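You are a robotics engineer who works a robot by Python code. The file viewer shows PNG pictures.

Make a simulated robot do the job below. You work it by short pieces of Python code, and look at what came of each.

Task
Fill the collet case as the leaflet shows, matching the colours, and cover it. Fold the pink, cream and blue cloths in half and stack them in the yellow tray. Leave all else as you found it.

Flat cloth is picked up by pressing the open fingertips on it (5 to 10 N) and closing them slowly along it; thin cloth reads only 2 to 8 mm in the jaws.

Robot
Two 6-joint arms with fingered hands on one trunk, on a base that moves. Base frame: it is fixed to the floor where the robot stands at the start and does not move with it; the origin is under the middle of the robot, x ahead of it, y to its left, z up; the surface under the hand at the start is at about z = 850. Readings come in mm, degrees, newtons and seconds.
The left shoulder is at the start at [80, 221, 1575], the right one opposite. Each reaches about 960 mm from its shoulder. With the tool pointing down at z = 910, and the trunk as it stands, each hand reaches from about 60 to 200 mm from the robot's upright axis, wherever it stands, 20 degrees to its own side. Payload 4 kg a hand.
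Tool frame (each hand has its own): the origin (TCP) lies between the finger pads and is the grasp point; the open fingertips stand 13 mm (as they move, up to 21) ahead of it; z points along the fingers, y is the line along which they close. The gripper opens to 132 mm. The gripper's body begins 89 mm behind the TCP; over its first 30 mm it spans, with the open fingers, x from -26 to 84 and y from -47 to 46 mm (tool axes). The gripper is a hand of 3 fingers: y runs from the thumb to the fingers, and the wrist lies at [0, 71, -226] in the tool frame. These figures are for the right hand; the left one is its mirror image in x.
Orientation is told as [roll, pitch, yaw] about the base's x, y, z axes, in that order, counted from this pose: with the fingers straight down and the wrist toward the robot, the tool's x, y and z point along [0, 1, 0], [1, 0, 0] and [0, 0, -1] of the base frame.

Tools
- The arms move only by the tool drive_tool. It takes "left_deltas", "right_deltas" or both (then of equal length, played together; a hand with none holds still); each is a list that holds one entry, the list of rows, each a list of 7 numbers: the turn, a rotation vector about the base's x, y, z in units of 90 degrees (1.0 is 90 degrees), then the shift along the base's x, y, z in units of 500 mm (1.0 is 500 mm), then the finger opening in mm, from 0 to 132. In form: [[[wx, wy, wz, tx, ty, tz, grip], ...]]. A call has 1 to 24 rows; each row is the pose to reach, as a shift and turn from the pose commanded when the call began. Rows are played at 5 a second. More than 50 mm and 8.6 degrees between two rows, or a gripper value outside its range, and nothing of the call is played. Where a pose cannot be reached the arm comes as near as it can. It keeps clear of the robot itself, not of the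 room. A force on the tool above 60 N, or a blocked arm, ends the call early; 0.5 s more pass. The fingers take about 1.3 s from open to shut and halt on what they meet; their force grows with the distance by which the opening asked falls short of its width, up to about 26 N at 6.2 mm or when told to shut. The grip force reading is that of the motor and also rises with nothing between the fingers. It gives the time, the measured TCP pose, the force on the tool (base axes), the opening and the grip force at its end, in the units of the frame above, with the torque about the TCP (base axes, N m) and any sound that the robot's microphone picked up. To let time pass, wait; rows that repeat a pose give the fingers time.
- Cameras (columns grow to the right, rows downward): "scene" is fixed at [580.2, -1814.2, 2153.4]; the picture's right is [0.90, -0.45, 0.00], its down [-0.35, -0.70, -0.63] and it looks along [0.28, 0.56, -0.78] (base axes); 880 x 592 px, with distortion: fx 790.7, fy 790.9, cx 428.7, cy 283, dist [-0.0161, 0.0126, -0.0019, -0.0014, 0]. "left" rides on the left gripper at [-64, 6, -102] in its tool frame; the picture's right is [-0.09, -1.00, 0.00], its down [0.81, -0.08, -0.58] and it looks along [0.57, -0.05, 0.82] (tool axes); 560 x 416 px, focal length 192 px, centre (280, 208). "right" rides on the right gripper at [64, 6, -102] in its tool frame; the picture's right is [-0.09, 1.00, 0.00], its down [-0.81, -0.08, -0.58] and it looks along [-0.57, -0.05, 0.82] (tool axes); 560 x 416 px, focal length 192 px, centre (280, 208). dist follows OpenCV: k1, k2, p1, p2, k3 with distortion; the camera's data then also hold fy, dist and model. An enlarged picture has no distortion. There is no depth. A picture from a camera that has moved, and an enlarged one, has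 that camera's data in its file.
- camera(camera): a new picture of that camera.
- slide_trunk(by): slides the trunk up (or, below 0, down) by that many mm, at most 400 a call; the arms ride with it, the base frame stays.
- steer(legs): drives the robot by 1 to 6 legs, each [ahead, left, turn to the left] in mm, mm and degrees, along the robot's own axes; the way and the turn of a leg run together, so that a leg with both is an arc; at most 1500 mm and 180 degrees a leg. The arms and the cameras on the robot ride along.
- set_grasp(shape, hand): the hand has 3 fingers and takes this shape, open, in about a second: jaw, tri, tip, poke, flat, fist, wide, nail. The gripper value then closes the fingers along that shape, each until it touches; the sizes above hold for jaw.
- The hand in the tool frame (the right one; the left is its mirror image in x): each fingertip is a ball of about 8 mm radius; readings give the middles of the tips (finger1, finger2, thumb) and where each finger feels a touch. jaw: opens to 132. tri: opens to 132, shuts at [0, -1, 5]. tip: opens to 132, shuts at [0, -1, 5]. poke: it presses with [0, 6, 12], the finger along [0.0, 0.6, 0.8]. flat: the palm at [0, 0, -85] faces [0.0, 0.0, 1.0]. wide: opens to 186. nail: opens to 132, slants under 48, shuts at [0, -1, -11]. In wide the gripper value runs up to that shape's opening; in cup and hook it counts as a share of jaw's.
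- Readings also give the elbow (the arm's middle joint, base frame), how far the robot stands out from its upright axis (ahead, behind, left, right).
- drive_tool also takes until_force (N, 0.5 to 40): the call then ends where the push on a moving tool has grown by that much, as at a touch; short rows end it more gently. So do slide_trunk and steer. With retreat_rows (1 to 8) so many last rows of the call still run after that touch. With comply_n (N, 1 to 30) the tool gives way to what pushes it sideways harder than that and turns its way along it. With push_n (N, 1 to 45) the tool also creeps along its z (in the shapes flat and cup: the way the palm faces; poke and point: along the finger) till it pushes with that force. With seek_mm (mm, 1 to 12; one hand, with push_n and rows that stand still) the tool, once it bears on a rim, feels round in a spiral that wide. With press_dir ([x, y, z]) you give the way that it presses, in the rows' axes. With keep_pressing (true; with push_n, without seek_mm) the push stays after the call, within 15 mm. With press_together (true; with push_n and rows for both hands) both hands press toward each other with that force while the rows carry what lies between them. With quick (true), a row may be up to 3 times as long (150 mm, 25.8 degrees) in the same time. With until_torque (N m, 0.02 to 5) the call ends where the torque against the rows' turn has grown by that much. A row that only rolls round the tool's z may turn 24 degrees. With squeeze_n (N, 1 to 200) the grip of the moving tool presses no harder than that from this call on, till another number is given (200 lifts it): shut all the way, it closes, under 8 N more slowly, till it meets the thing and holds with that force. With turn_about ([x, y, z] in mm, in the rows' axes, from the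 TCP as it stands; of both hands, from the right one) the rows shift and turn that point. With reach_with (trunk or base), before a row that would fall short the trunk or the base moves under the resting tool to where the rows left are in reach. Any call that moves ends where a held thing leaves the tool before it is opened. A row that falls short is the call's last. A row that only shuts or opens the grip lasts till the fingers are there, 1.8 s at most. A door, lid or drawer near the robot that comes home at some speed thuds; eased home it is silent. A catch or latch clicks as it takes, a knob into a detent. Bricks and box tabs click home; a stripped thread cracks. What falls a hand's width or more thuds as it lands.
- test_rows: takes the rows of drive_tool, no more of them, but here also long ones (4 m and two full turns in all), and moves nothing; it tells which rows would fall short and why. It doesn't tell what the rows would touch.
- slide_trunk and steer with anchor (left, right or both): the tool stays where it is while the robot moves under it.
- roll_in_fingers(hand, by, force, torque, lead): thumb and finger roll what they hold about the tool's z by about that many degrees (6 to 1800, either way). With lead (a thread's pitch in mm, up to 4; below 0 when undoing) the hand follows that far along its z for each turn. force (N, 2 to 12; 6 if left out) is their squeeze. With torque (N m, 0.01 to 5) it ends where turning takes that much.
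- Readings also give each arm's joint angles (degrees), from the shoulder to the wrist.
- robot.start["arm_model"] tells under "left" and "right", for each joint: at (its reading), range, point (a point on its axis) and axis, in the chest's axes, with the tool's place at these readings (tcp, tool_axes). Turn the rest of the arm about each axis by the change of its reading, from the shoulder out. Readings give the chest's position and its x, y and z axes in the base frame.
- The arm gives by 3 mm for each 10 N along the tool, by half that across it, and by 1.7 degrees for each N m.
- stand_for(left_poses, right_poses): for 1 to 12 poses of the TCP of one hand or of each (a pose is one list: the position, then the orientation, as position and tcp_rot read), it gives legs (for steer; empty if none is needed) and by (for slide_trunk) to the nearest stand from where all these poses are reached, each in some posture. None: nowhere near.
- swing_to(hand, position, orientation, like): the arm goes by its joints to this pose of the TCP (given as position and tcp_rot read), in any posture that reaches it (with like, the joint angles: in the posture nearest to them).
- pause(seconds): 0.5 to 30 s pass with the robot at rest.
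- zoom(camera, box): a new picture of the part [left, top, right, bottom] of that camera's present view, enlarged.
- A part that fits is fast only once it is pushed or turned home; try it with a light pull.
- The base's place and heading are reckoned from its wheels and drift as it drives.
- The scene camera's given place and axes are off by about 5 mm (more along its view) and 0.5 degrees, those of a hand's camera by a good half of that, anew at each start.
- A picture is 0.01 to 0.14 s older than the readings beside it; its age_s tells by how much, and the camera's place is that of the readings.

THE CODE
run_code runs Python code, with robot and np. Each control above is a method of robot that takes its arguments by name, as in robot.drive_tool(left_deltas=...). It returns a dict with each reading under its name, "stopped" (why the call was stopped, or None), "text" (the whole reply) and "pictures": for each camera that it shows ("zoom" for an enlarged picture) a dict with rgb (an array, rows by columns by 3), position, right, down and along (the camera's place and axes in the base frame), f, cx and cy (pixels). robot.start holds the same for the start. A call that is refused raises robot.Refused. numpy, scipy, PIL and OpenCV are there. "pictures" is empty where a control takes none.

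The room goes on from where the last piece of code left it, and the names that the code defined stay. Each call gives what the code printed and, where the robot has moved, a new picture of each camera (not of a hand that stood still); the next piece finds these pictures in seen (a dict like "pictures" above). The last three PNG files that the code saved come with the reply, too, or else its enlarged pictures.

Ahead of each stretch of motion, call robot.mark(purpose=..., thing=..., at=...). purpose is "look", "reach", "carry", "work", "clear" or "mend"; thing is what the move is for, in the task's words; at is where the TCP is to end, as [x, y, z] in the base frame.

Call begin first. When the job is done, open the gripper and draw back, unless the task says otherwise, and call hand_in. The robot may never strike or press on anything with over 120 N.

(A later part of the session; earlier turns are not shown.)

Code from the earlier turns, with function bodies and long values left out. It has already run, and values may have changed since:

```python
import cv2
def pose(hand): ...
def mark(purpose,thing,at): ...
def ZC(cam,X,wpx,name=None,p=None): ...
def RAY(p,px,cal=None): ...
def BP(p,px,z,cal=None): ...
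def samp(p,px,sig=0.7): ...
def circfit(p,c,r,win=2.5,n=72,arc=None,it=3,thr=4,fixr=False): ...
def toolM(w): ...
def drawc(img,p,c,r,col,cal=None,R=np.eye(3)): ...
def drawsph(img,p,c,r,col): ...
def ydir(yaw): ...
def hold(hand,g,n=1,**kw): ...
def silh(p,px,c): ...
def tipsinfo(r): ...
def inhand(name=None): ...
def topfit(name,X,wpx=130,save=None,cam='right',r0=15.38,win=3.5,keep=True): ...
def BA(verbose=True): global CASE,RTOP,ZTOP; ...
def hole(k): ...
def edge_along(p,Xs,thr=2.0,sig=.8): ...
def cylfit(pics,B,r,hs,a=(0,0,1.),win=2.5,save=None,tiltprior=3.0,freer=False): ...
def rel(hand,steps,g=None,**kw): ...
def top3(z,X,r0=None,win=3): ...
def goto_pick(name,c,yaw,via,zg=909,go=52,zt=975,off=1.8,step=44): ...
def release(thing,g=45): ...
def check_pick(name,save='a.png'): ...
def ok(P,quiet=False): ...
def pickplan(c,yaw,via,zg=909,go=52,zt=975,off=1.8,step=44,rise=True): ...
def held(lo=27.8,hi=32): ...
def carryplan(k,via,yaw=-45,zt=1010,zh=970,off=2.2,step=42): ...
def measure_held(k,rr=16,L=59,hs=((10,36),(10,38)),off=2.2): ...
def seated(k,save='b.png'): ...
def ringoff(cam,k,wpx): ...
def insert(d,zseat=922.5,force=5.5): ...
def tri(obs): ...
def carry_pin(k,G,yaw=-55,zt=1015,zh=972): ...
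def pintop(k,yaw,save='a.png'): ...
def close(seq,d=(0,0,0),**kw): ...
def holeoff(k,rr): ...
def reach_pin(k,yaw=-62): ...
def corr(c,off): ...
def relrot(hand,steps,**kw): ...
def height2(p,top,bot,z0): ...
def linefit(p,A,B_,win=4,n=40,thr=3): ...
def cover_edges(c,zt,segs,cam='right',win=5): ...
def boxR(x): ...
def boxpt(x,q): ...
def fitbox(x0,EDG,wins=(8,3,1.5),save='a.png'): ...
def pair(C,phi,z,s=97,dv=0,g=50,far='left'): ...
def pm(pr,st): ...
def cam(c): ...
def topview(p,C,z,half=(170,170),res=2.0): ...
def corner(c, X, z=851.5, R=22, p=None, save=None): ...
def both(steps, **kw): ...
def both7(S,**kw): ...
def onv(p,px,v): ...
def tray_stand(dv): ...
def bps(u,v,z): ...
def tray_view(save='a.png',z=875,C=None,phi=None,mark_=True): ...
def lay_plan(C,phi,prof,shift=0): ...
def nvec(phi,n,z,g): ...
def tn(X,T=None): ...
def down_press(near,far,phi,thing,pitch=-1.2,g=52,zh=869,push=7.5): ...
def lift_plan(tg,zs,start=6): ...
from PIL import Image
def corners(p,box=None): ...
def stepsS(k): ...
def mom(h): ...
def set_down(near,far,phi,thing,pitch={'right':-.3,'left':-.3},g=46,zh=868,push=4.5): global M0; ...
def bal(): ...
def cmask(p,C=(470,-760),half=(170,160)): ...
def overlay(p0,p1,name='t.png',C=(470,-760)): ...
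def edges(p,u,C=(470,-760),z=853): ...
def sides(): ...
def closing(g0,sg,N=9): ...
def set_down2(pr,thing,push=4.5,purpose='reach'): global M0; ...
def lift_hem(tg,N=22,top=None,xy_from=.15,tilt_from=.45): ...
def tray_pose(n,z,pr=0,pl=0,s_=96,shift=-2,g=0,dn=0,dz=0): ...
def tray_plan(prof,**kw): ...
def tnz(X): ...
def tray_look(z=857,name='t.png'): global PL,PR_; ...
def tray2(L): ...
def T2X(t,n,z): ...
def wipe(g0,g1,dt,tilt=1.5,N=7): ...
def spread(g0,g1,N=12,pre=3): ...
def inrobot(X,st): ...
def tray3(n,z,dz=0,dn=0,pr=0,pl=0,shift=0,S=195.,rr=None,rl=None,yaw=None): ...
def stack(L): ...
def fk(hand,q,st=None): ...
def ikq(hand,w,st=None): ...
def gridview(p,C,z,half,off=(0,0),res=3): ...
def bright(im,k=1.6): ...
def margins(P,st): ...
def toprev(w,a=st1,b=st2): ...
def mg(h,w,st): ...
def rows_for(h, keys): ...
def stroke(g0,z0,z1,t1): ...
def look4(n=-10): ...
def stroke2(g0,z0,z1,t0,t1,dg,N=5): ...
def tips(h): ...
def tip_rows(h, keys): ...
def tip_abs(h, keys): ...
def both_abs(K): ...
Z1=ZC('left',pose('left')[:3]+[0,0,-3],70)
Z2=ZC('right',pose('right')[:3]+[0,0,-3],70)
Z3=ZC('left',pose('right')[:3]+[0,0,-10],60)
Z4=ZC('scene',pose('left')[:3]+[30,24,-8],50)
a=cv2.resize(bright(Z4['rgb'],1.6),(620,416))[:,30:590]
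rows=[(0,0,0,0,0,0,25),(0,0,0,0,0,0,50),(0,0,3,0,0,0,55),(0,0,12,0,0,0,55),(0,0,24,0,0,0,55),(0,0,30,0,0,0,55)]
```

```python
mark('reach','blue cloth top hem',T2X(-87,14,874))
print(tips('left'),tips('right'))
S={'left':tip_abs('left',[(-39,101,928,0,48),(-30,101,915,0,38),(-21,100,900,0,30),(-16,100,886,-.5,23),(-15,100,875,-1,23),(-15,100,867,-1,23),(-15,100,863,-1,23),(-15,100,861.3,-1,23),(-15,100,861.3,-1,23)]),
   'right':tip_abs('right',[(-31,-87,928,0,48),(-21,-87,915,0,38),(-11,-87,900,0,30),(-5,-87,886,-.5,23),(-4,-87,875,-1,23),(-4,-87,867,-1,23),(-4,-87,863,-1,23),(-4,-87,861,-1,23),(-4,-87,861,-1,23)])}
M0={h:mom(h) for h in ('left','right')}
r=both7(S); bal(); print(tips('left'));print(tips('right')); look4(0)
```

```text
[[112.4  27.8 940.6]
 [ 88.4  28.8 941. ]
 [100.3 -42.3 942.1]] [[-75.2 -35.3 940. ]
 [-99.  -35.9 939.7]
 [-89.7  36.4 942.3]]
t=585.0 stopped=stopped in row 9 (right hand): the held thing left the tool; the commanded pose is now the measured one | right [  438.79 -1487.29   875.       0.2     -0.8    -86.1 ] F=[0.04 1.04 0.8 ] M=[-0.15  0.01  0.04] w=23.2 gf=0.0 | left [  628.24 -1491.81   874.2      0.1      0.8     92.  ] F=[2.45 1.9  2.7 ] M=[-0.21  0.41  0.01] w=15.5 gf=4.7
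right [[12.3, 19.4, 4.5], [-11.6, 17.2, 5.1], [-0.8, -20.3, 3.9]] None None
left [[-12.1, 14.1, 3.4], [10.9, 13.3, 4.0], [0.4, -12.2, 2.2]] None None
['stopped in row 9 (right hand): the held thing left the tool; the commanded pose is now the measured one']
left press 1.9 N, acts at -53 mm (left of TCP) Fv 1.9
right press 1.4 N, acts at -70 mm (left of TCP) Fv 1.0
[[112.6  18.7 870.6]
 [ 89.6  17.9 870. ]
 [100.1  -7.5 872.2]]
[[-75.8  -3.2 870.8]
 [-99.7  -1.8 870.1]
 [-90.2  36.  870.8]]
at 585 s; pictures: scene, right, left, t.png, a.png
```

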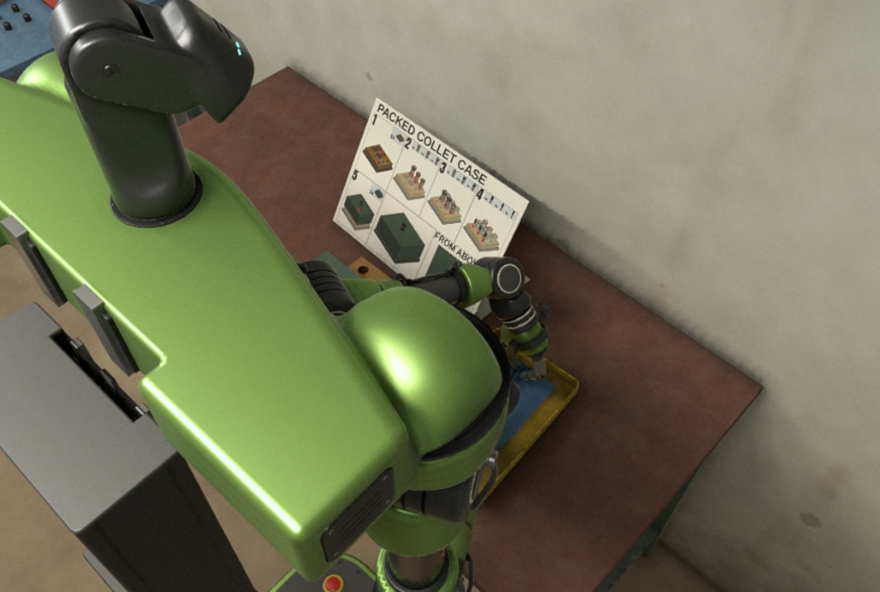

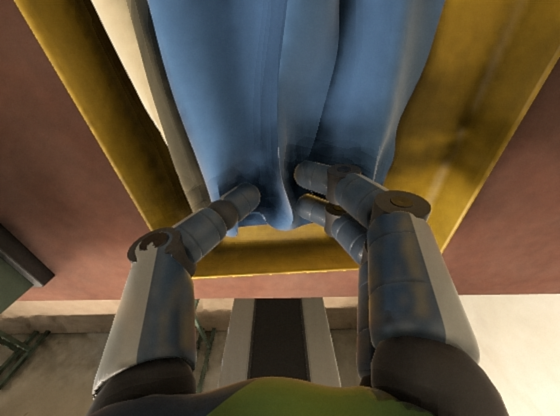

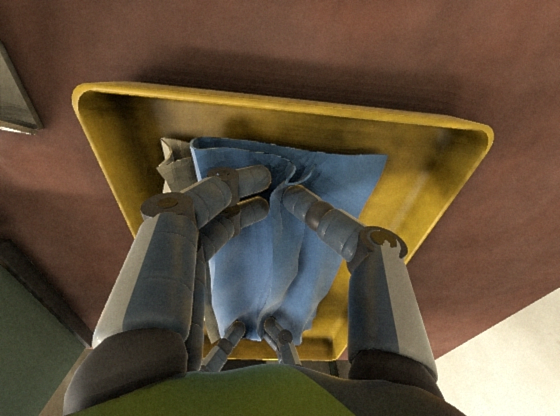

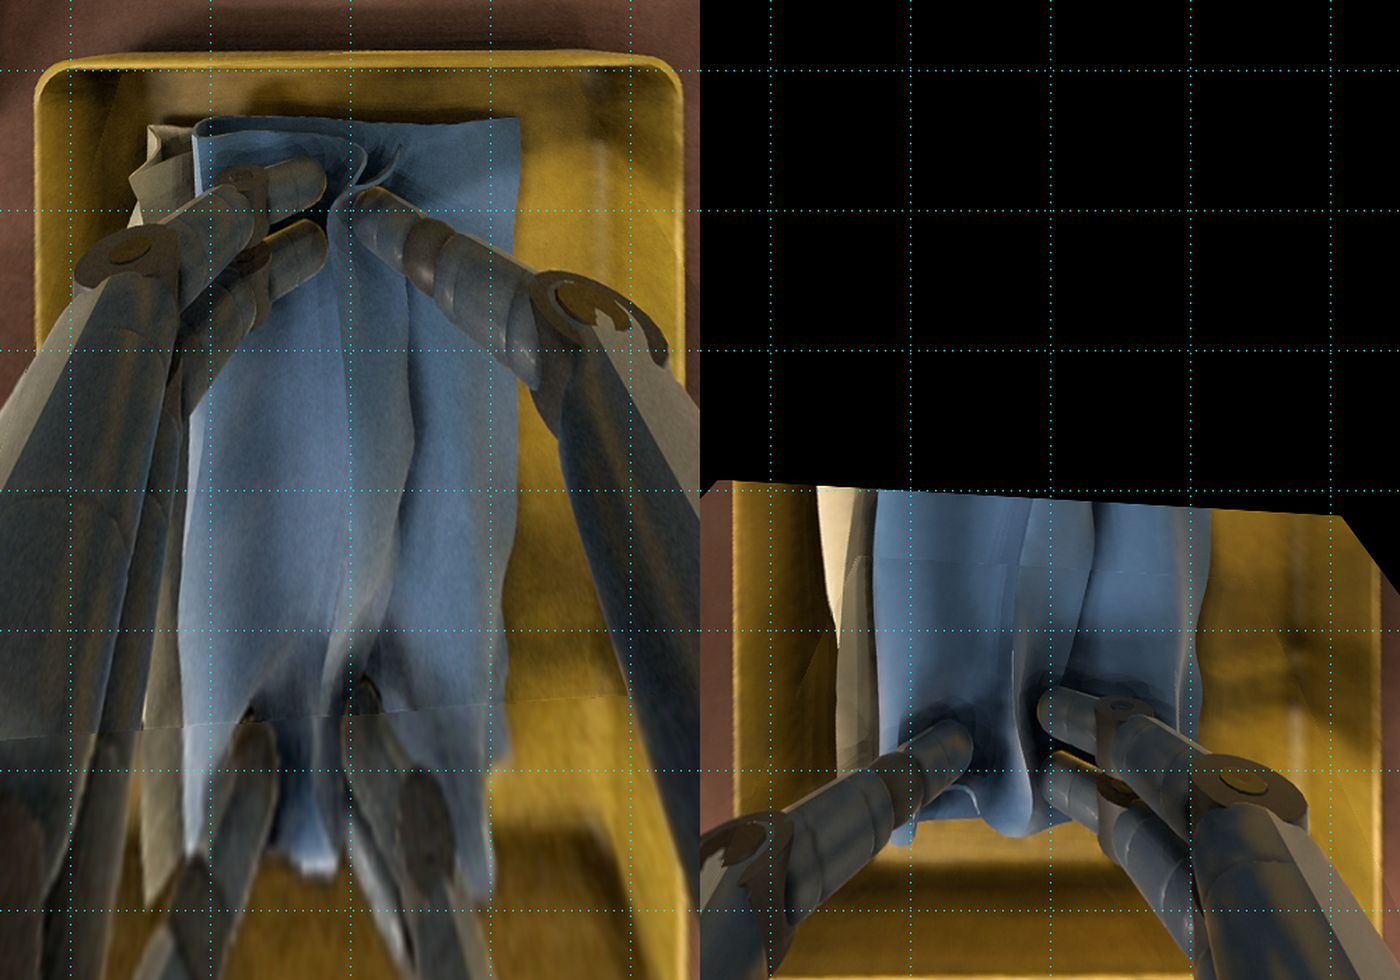

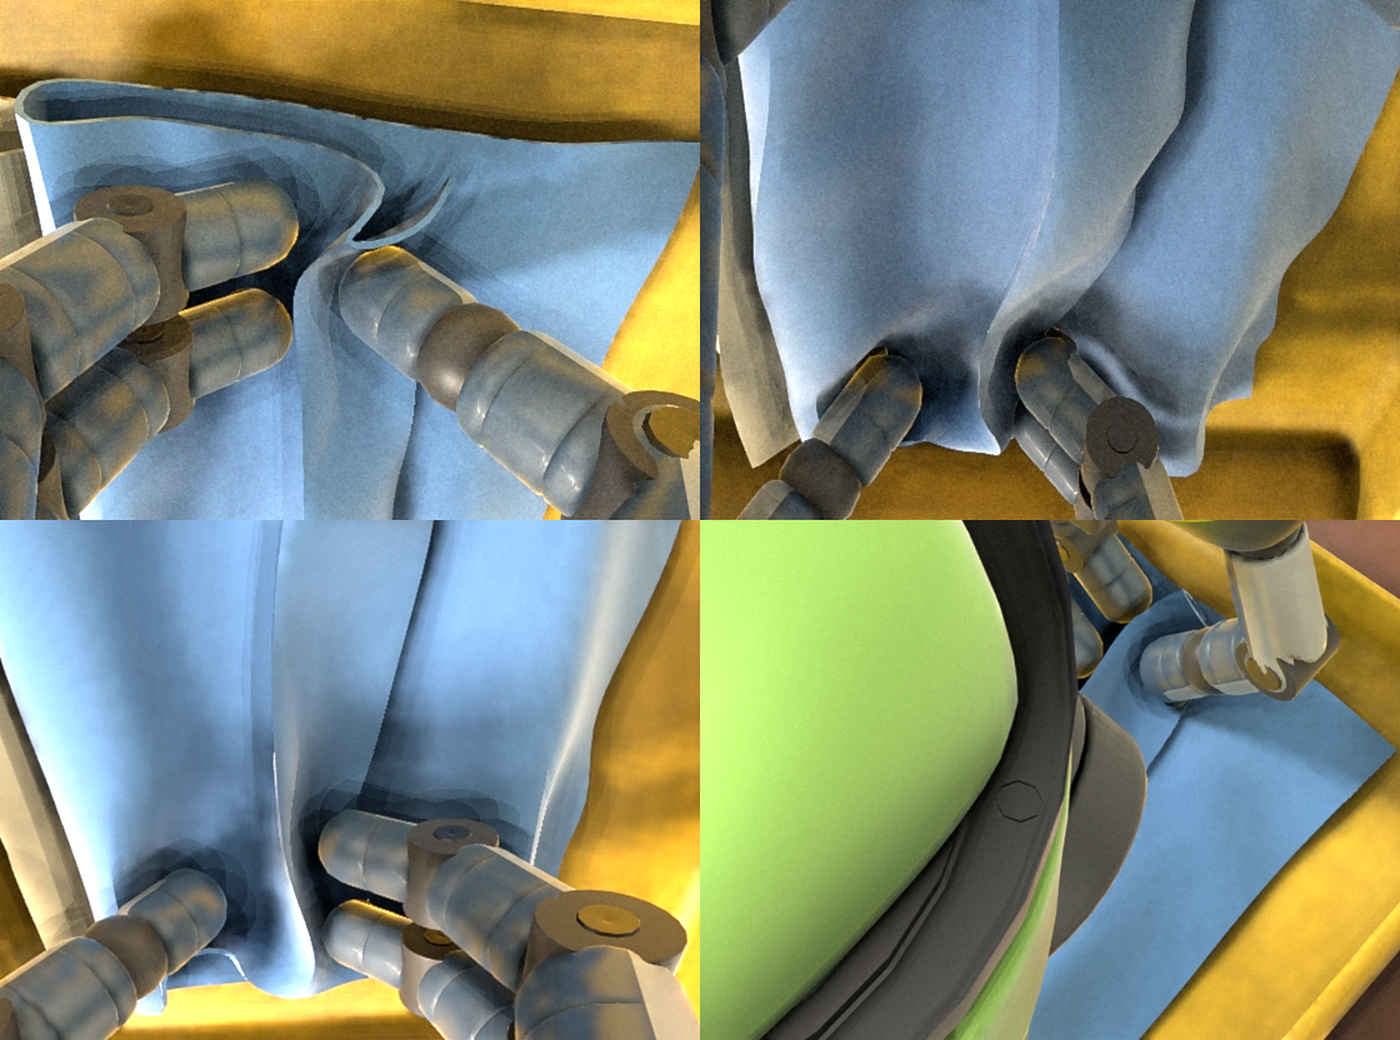

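```python
def span_rows(h,K):
    # K rows: (pin n, pin underside z, hem-tip n, hem-tip underside z, t, g or None)
    w=pose(h); t0=-w[4] if h=='left' else w[4]; out=[]
    for pn,pz,hn,hz,t,g in K:
        th=np.arctan2(pz-hz,pn-hn); sp=np.hypot(pz-hz,pn-hn)
        cn=(pn+hn)/2-4.4*np.sin(th); cz=(pz+hz)/2+8+4.4*np.cos(th)
        d=T2X(t,cn,cz)-w[:3]; out.append((*d,np.degrees(th)-t0,0,0,sp-17 if g is None else g))
    return out
KL=[(18.3,860.6,-7.5,862.3,100.3,23),(18.3,859.8,-7.5,862.2,100.3,23),(18.5,859.6,-25,861.8,100.5,None),(18.5,859.6,-32.5,861.2,100.8,None),(18.5,859.6,-40,860.4,101.1,None),(18.5,859.6,-47.5,859.6,101.4,None),(18.5,859.6,-54,859,101.6,None)]
KR=[(36,860.6,-2.5,861.6,-88.5,23),(36,859.6,-2.5,861.2,-88.5,23),(36,859.4,-12,861,-88.7,None),(36,859.4,-19.5,861,-89,None),(36,859.4,-27,861,-89.3,None),(36,859.4,-34.5,861,-89.6,None),(36,859.4,-42,860.8,-89.8,None)]
S={'left':span_rows('left',KL),'right':span_rows('right',KR)}
print(np.round(S['left'],1));print(np.round(S['right'],1))
mark('work','fold blue cloth',T2X(-90,-3,873))
r=both7(S); bal(); print(tips('left'));print(tips('right')); look4(-10)
```

```text
[[ -0.2   1.   -0.4  -3.    0.    0.   23. ]
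 [ -0.2   1.1  -0.8  -4.5   0.    0.   23. ]
 [  0.3  -7.7  -1.1  -2.1   0.    0.   26.6]
 [  0.7 -11.5  -1.4  -1.    0.    0.   34. ]
 [  1.2 -15.3  -1.8   0.    0.    0.   41.5]
 [  1.6 -19.1  -2.2   0.8   0.    0.   49. ]
 [  1.9 -22.4  -2.5   1.3   0.    0.   55.5]]
[[  0.2   1.1  -1.5  -0.7   0.    0.   23. ]
 [  0.2   1.1  -2.2  -1.6   0.    0.   23. ]
 [  0.1  -3.7  -2.4  -1.1   0.    0.   31. ]
 [ -0.   -7.4  -2.4  -0.9   0.    0.   38.5]
 [ -0.2 -11.2  -2.4  -0.7   0.    0.   46. ]
 [ -0.4 -15.   -2.4  -0.5   0.    0.   53.5]
 [ -0.4 -18.8  -2.5  -0.2   0.    0.   61. ]]
t=588.1 stopped=None | right [  438.35 -1506.38   872.7      0.1     -0.7    -86.2 ] F=[-0.59  0.73  2.  ] M=[-0.08  0.03  0.01] w=41.4 gf=0.9 | left [  630.33 -1514.     872.8     -0.1     -0.9     92.1 ] F=[1.65 3.56 7.7 ] M=[0.09 0.38 0.05] w=56.0 gf=4.6
right [[11.9, 25.2, 5.5], [-11.6, 29.9, 5.2], [0.0, -29.3, 4.2]] None None
left [[-12.1, 37.1, 4.4], [12.2, 39.9, 5.3], [0.4, -34.3, 4.4]] None None
left press 6.9 N, acts at +28 mm (left of TCP) Fv 3.6
right press 2.6 N, acts at -7 mm (left of TCP) Fv 0.7
[[113.8  19.6 869. ]
 [ 89.5  22.4 868.1]
 [101.4 -51.8 867.9]]
[[ -77.1  -28.1  867.5]
 [-100.5  -33.6  867.8]
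 [ -90.7   26.   868.1]]
at 588 s; pictures: scene, right, left, t.png, a.png
```

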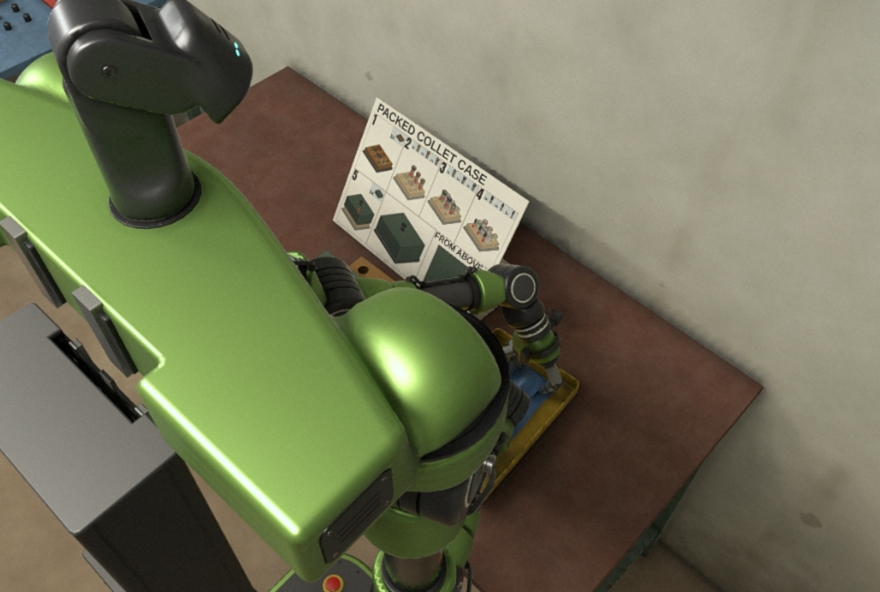

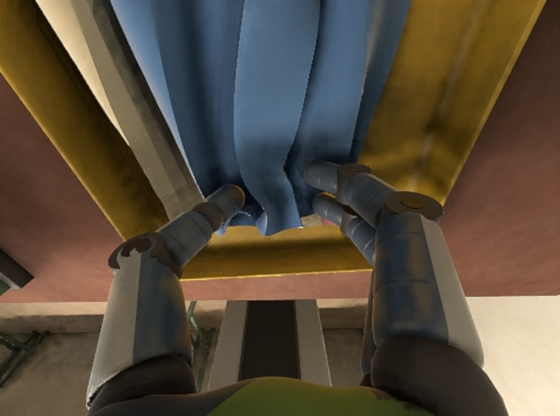

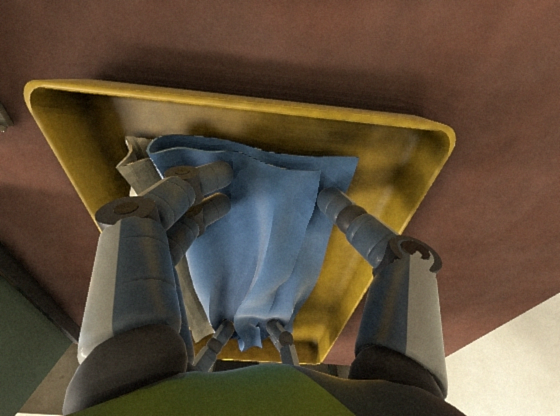

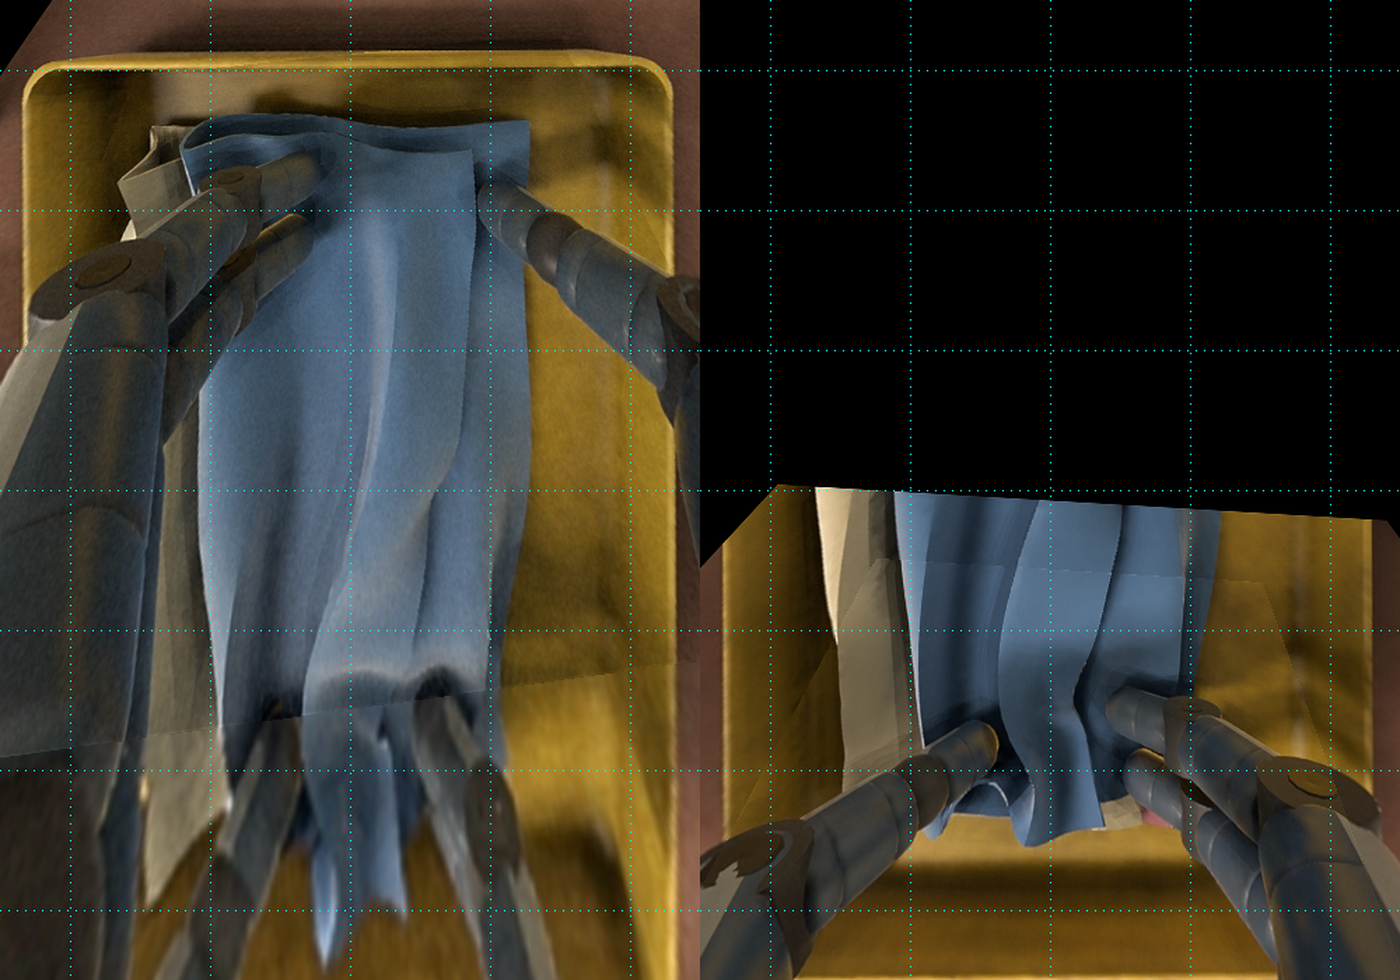

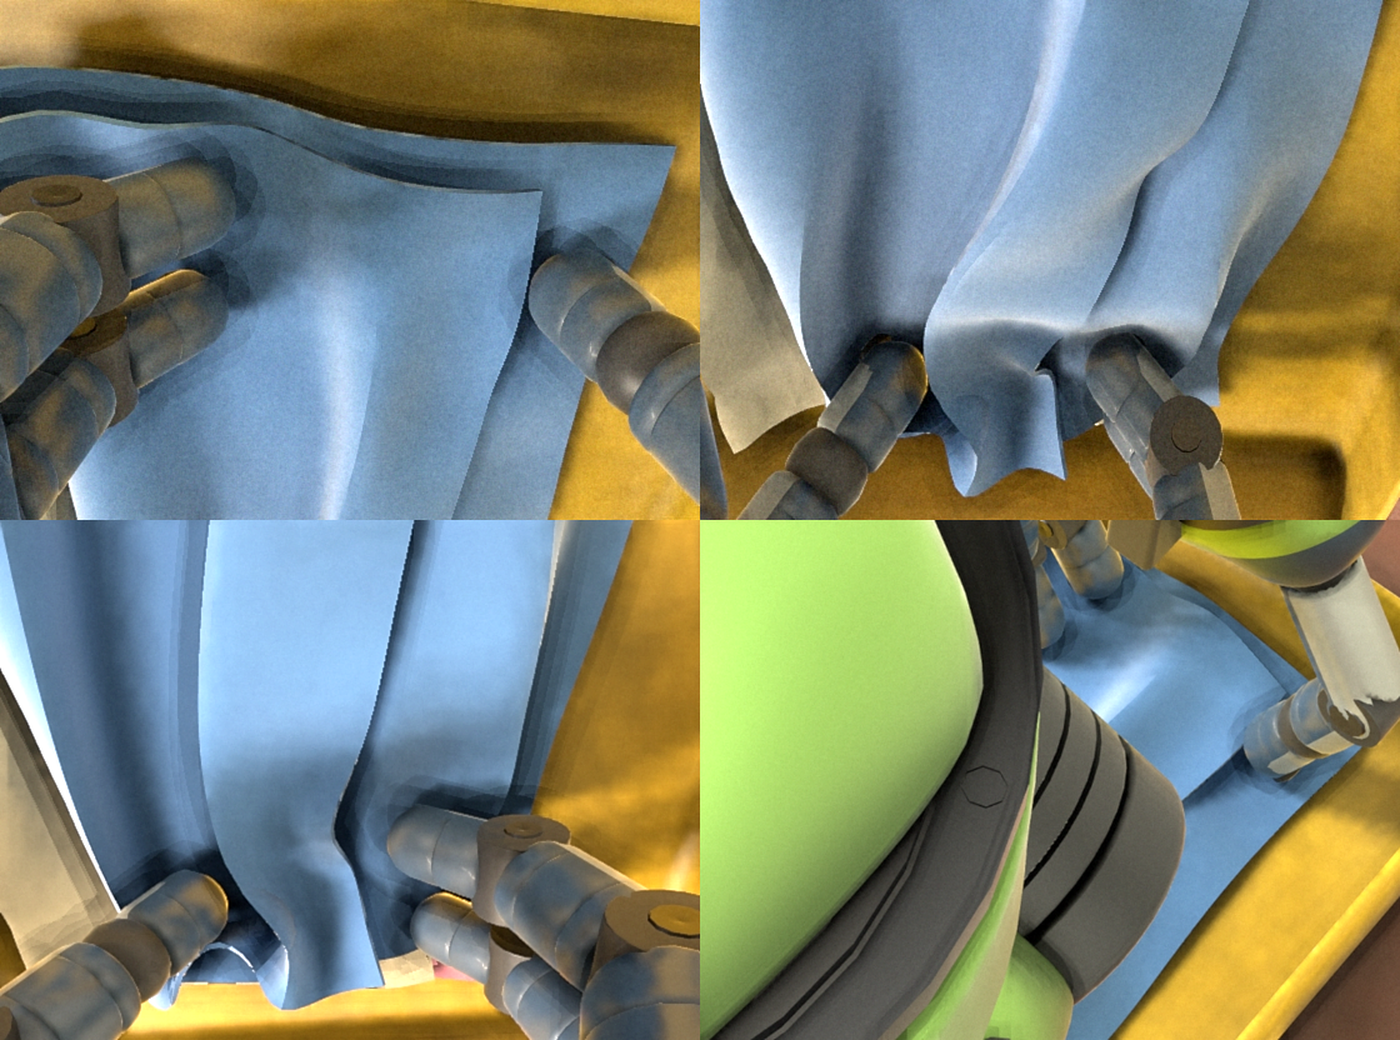

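```python
mark('clear','blue cloth',T2X(-88,-3,915))
S={'left':[(0,0,3,0,0,0,60),(0,0,10,0,0,0,66),(0,0,22,0,0,0,70),(0,0,36,0,0,0,70),(0,0,46,0,0,0,70),(0,0,50,0,0,0,70)],
   'right':[(0,0,3,0,0,0,49),(0,0,10,0,0,0,56),(0,0,21,0,0,0,62),(0,0,32,0,0,0,62),(0,0,39,0,0,0,62),(0,0,42,0,0,0,62)]}
r=both7(S); print(tips('left'));print(tips('right')); look4(-10)
Z1=ZC('left',T2X(-95,0,872),80); Z2=ZC('right',T2X(-95,0,872),190)
Image.fromarray(np.hstack([bright(Z1['rgb'],1.7),bright(Z2['rgb'],2.0)])).save('b.png')
```

```text
t=590.1 stopped=None | right [  439.24 -1506.27   913.4      0.1     -0.8    -86.2 ] F=[-0.27  1.05 -0.9 ] M=[-0.15 -0.06 -0.01] w=61.0 gf=0.0 | left [  629.86 -1514.15   920.4      0.1     -0.4     92.1 ] F=[2.35 0.67 0.4 ] M=[-0.11  0.45  0.  ] w=69.4 gf=0.1
right [[12.0, 38.2, 5.5], [-12.1, 39.2, 5.4], [-0.3, -39.6, 4.3]] None None
left [[-12.5, 43.1, 5.4], [11.9, 43.0, 5.3], [0.1, -44.2, 3.8]] None None
[[113.7  25.5 915.3]
 [ 89.3  25.3 915.4]
 [101.3 -61.9 916.3]]
[[-75.7 -41.  908.5]
 [-99.8 -42.8 908.5]
 [-90.5  36.3 908.5]]
at 590 s; pictures: scene, right, left, t.png, a.png, b.png
```

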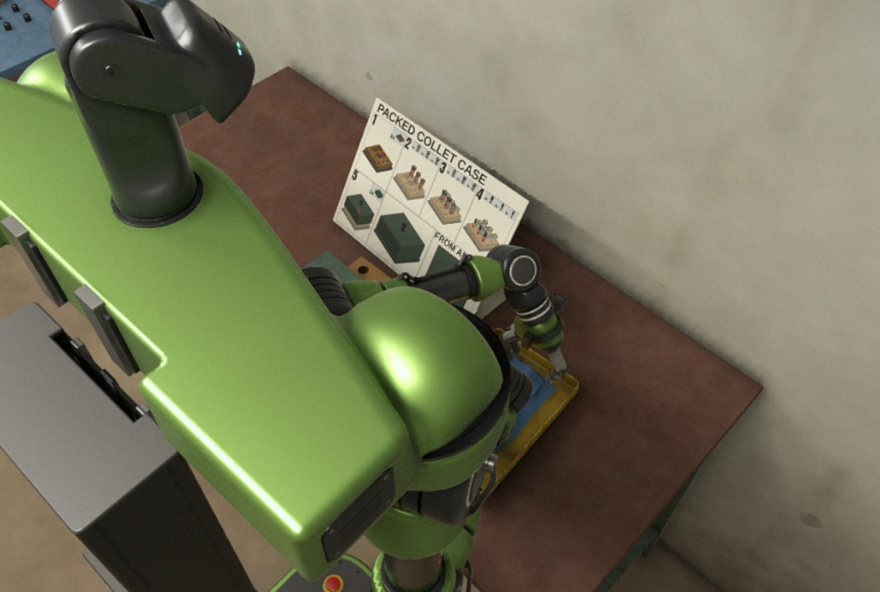

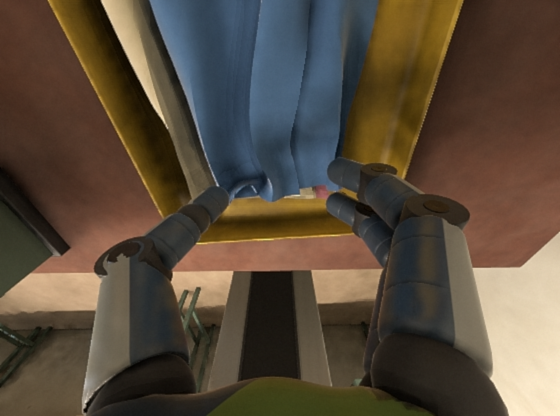

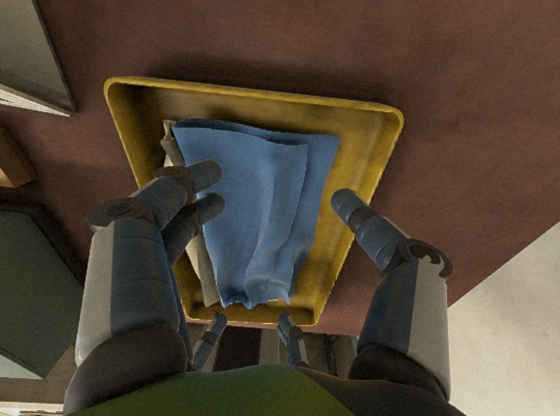

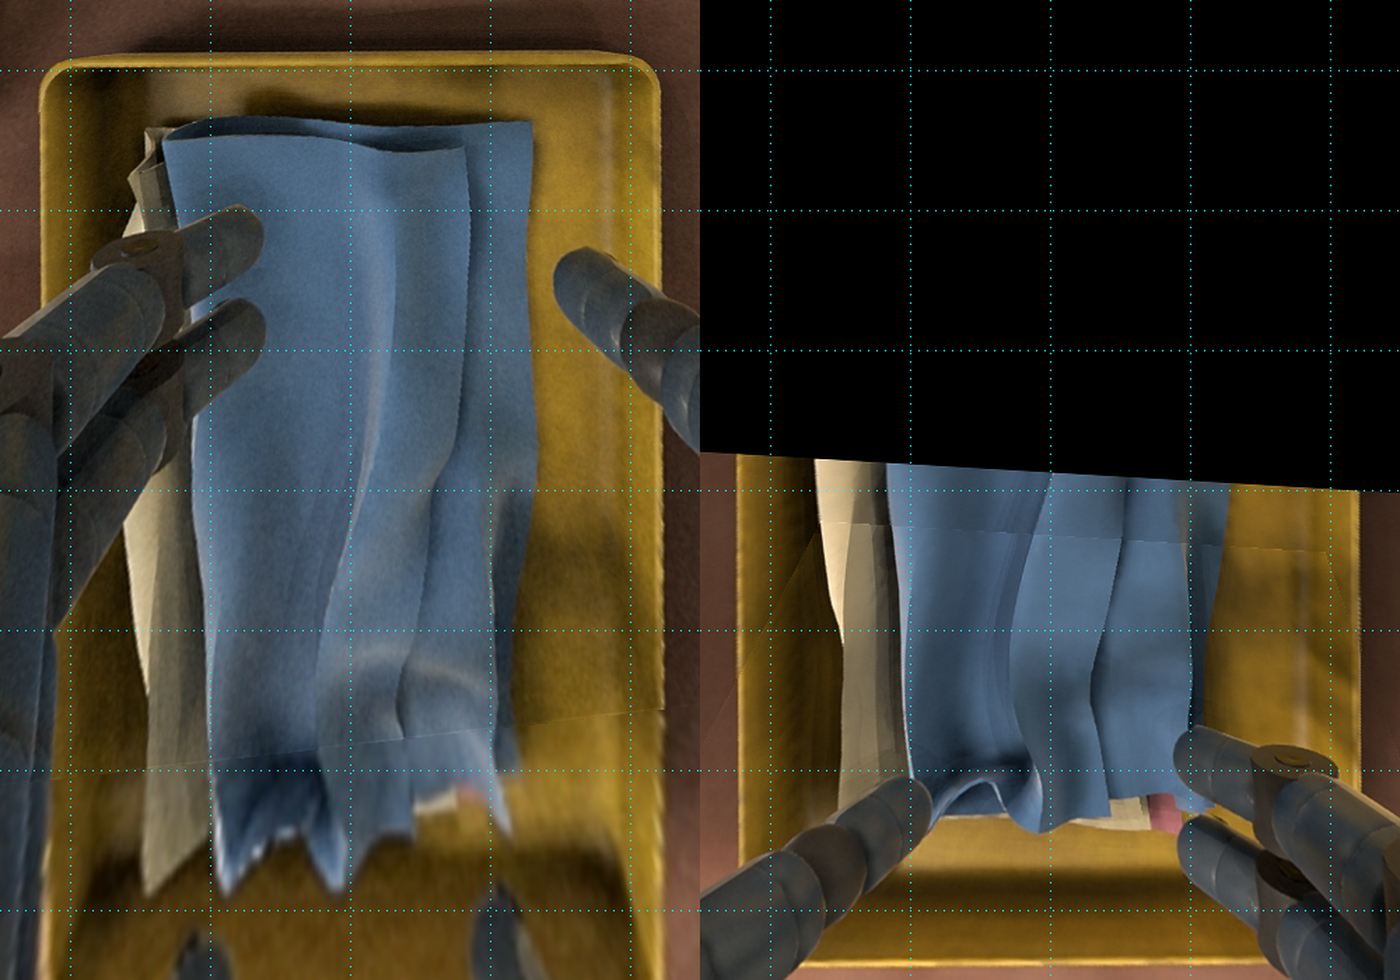

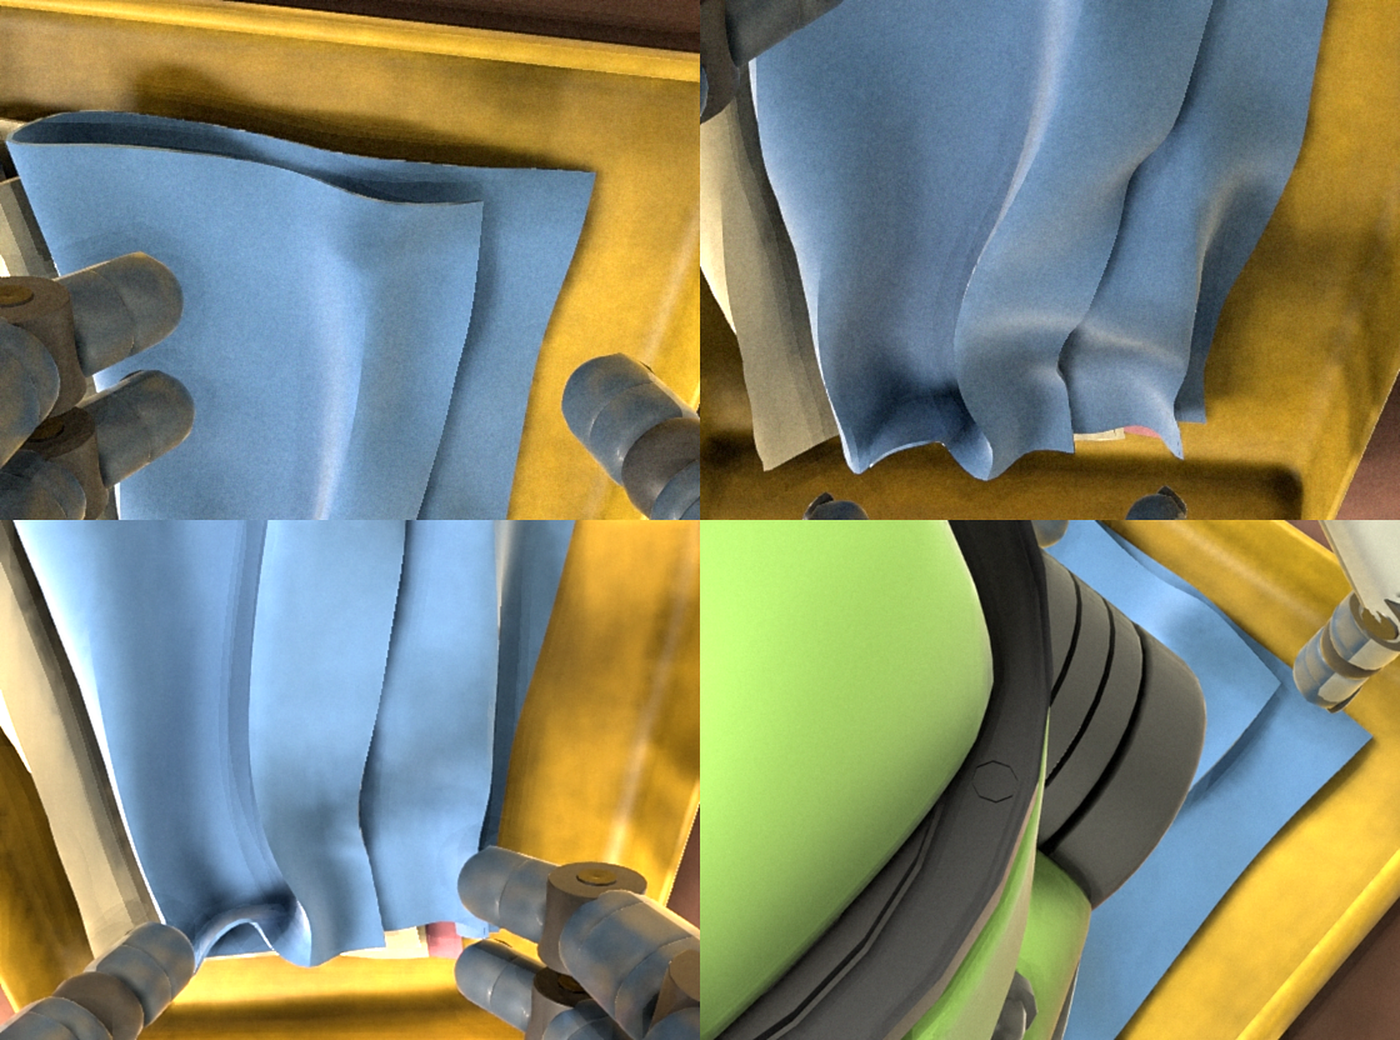

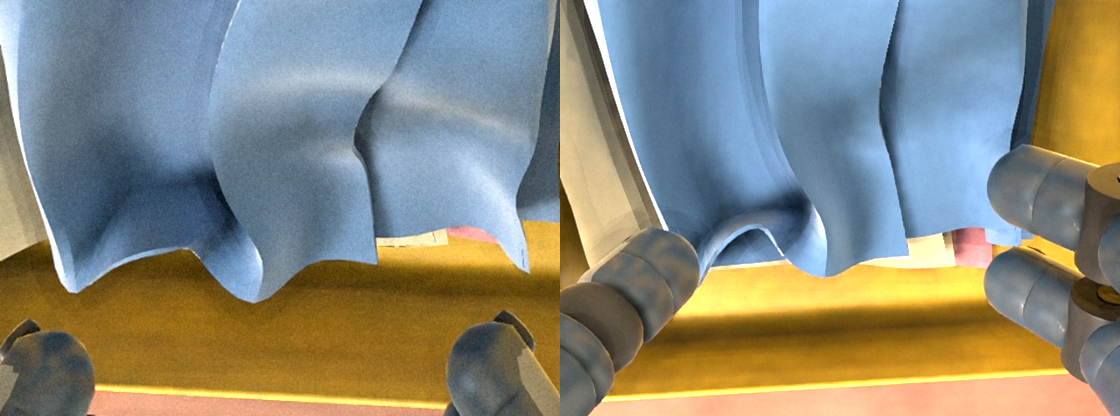

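```python
KR=[(35,897,-34,897,-87,None),(31,891,-20,891,-85,None),(27,887,-8,887,-83,None),(25,885,-4,885,-82,None),(25,877,-4,878,-82,12),
    (32,865,-4,867,-82,None),(35,858.6,-8,860,-82,None),(35,858,-15.5,859.4,-82,None),(35,858,-23,859.4,-82.3,None),(35,858,-30.5,859.4,-82.6,None),(35,858,-38,859.4,-83,None),(35,858.5,-45.5,859.6,-83,None),
    (38,866,-50,866,-83,None),(41,878,-54,878,-83,None),(44,892,-58,892,-83,None),(46,903,-60,903,-83,None),(46,907,-60,907,-83,None)]
KR[3]=(25,885,-4,885,-82,12)
SR=span_rows('right',KR); print(np.round(SR,1))
mark('work','fold blue cloth',T2X(-83,-5,872))
r=both7({'right':SR}); print(tips('right')); look4(-10)
Z1=ZC('left',T2X(-95,0,872),80); Z2=ZC('right',T2X(-95,0,872),190)
Image.fromarray(np.hstack([bright(Z1['rgb'],1.7),bright(Z2['rgb'],2.0)])).save('b.png')
```

```text
[[  1.8   3.7  -4.    0.8   0.    0.   52. ]
 [  3.6   8.8 -10.    0.8   0.    0.   34. ]
 [  5.5  12.9 -14.    0.8   0.    0.   18. ]
 [  6.4  13.9 -16.    0.8   0.    0.   12. ]
 [  6.4  14.  -23.5  -1.2   0.    0.   12. ]
 [  6.3  17.6 -35.   -2.4   0.    0.   19.1]
 [  6.3  17.  -41.7  -1.1   0.    0.   26. ]
 [  6.5  13.3 -42.3  -0.8   0.    0.   33.5]
 [  6.3   9.5 -42.3  -0.6   0.    0.   41. ]
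 [  6.1   5.7 -42.3  -0.4   0.    0.   48.5]
 [  5.9   2.  -42.3  -0.3   0.    0.   56. ]
 [  6.   -1.8 -42.    0.    0.    0.   63.5]
 [  6.   -2.6 -35.    0.8   0.    0.   71. ]
 [  6.   -3.1 -23.    0.8   0.    0.   78. ]
 [  6.1  -3.6  -9.    0.8   0.    0.   85. ]
 [  6.1  -3.6   2.    0.8   0.    0.   89. ]
 [  6.1  -3.6   6.    0.8   0.    0.   89. ]]
t=594.0 stopped=None | right [  445.02 -1510.37   919.7      0.1     -0.2    -86.1 ] F=[-0.22  0.29 -0.8 ] M=[-0.05 -0.02  0.  ] w=89.9 gf=0.1 | left [  630.33 -1514.     920.8      0.1     -0.4     92.1 ] F=[2.06 0.45 1.6 ] M=[-0.04  0.41  0.02] w=69.4 gf=0.0
right [[12.9, 52.7, 5.1], [-12.3, 51.9, 4.2], [-0.4, -54.2, 3.1]] None None
left [[-12.5, 43.1, 5.4], [11.9, 43.0, 5.3], [0.1, -44.2, 3.8]] None None
[[-68.6 -59.7 914.8]
 [-93.9 -59.8 915.7]
 [-85.5  46.7 916.4]]
at 594 s; pictures: scene, right, t.png, a.png, b.png
```

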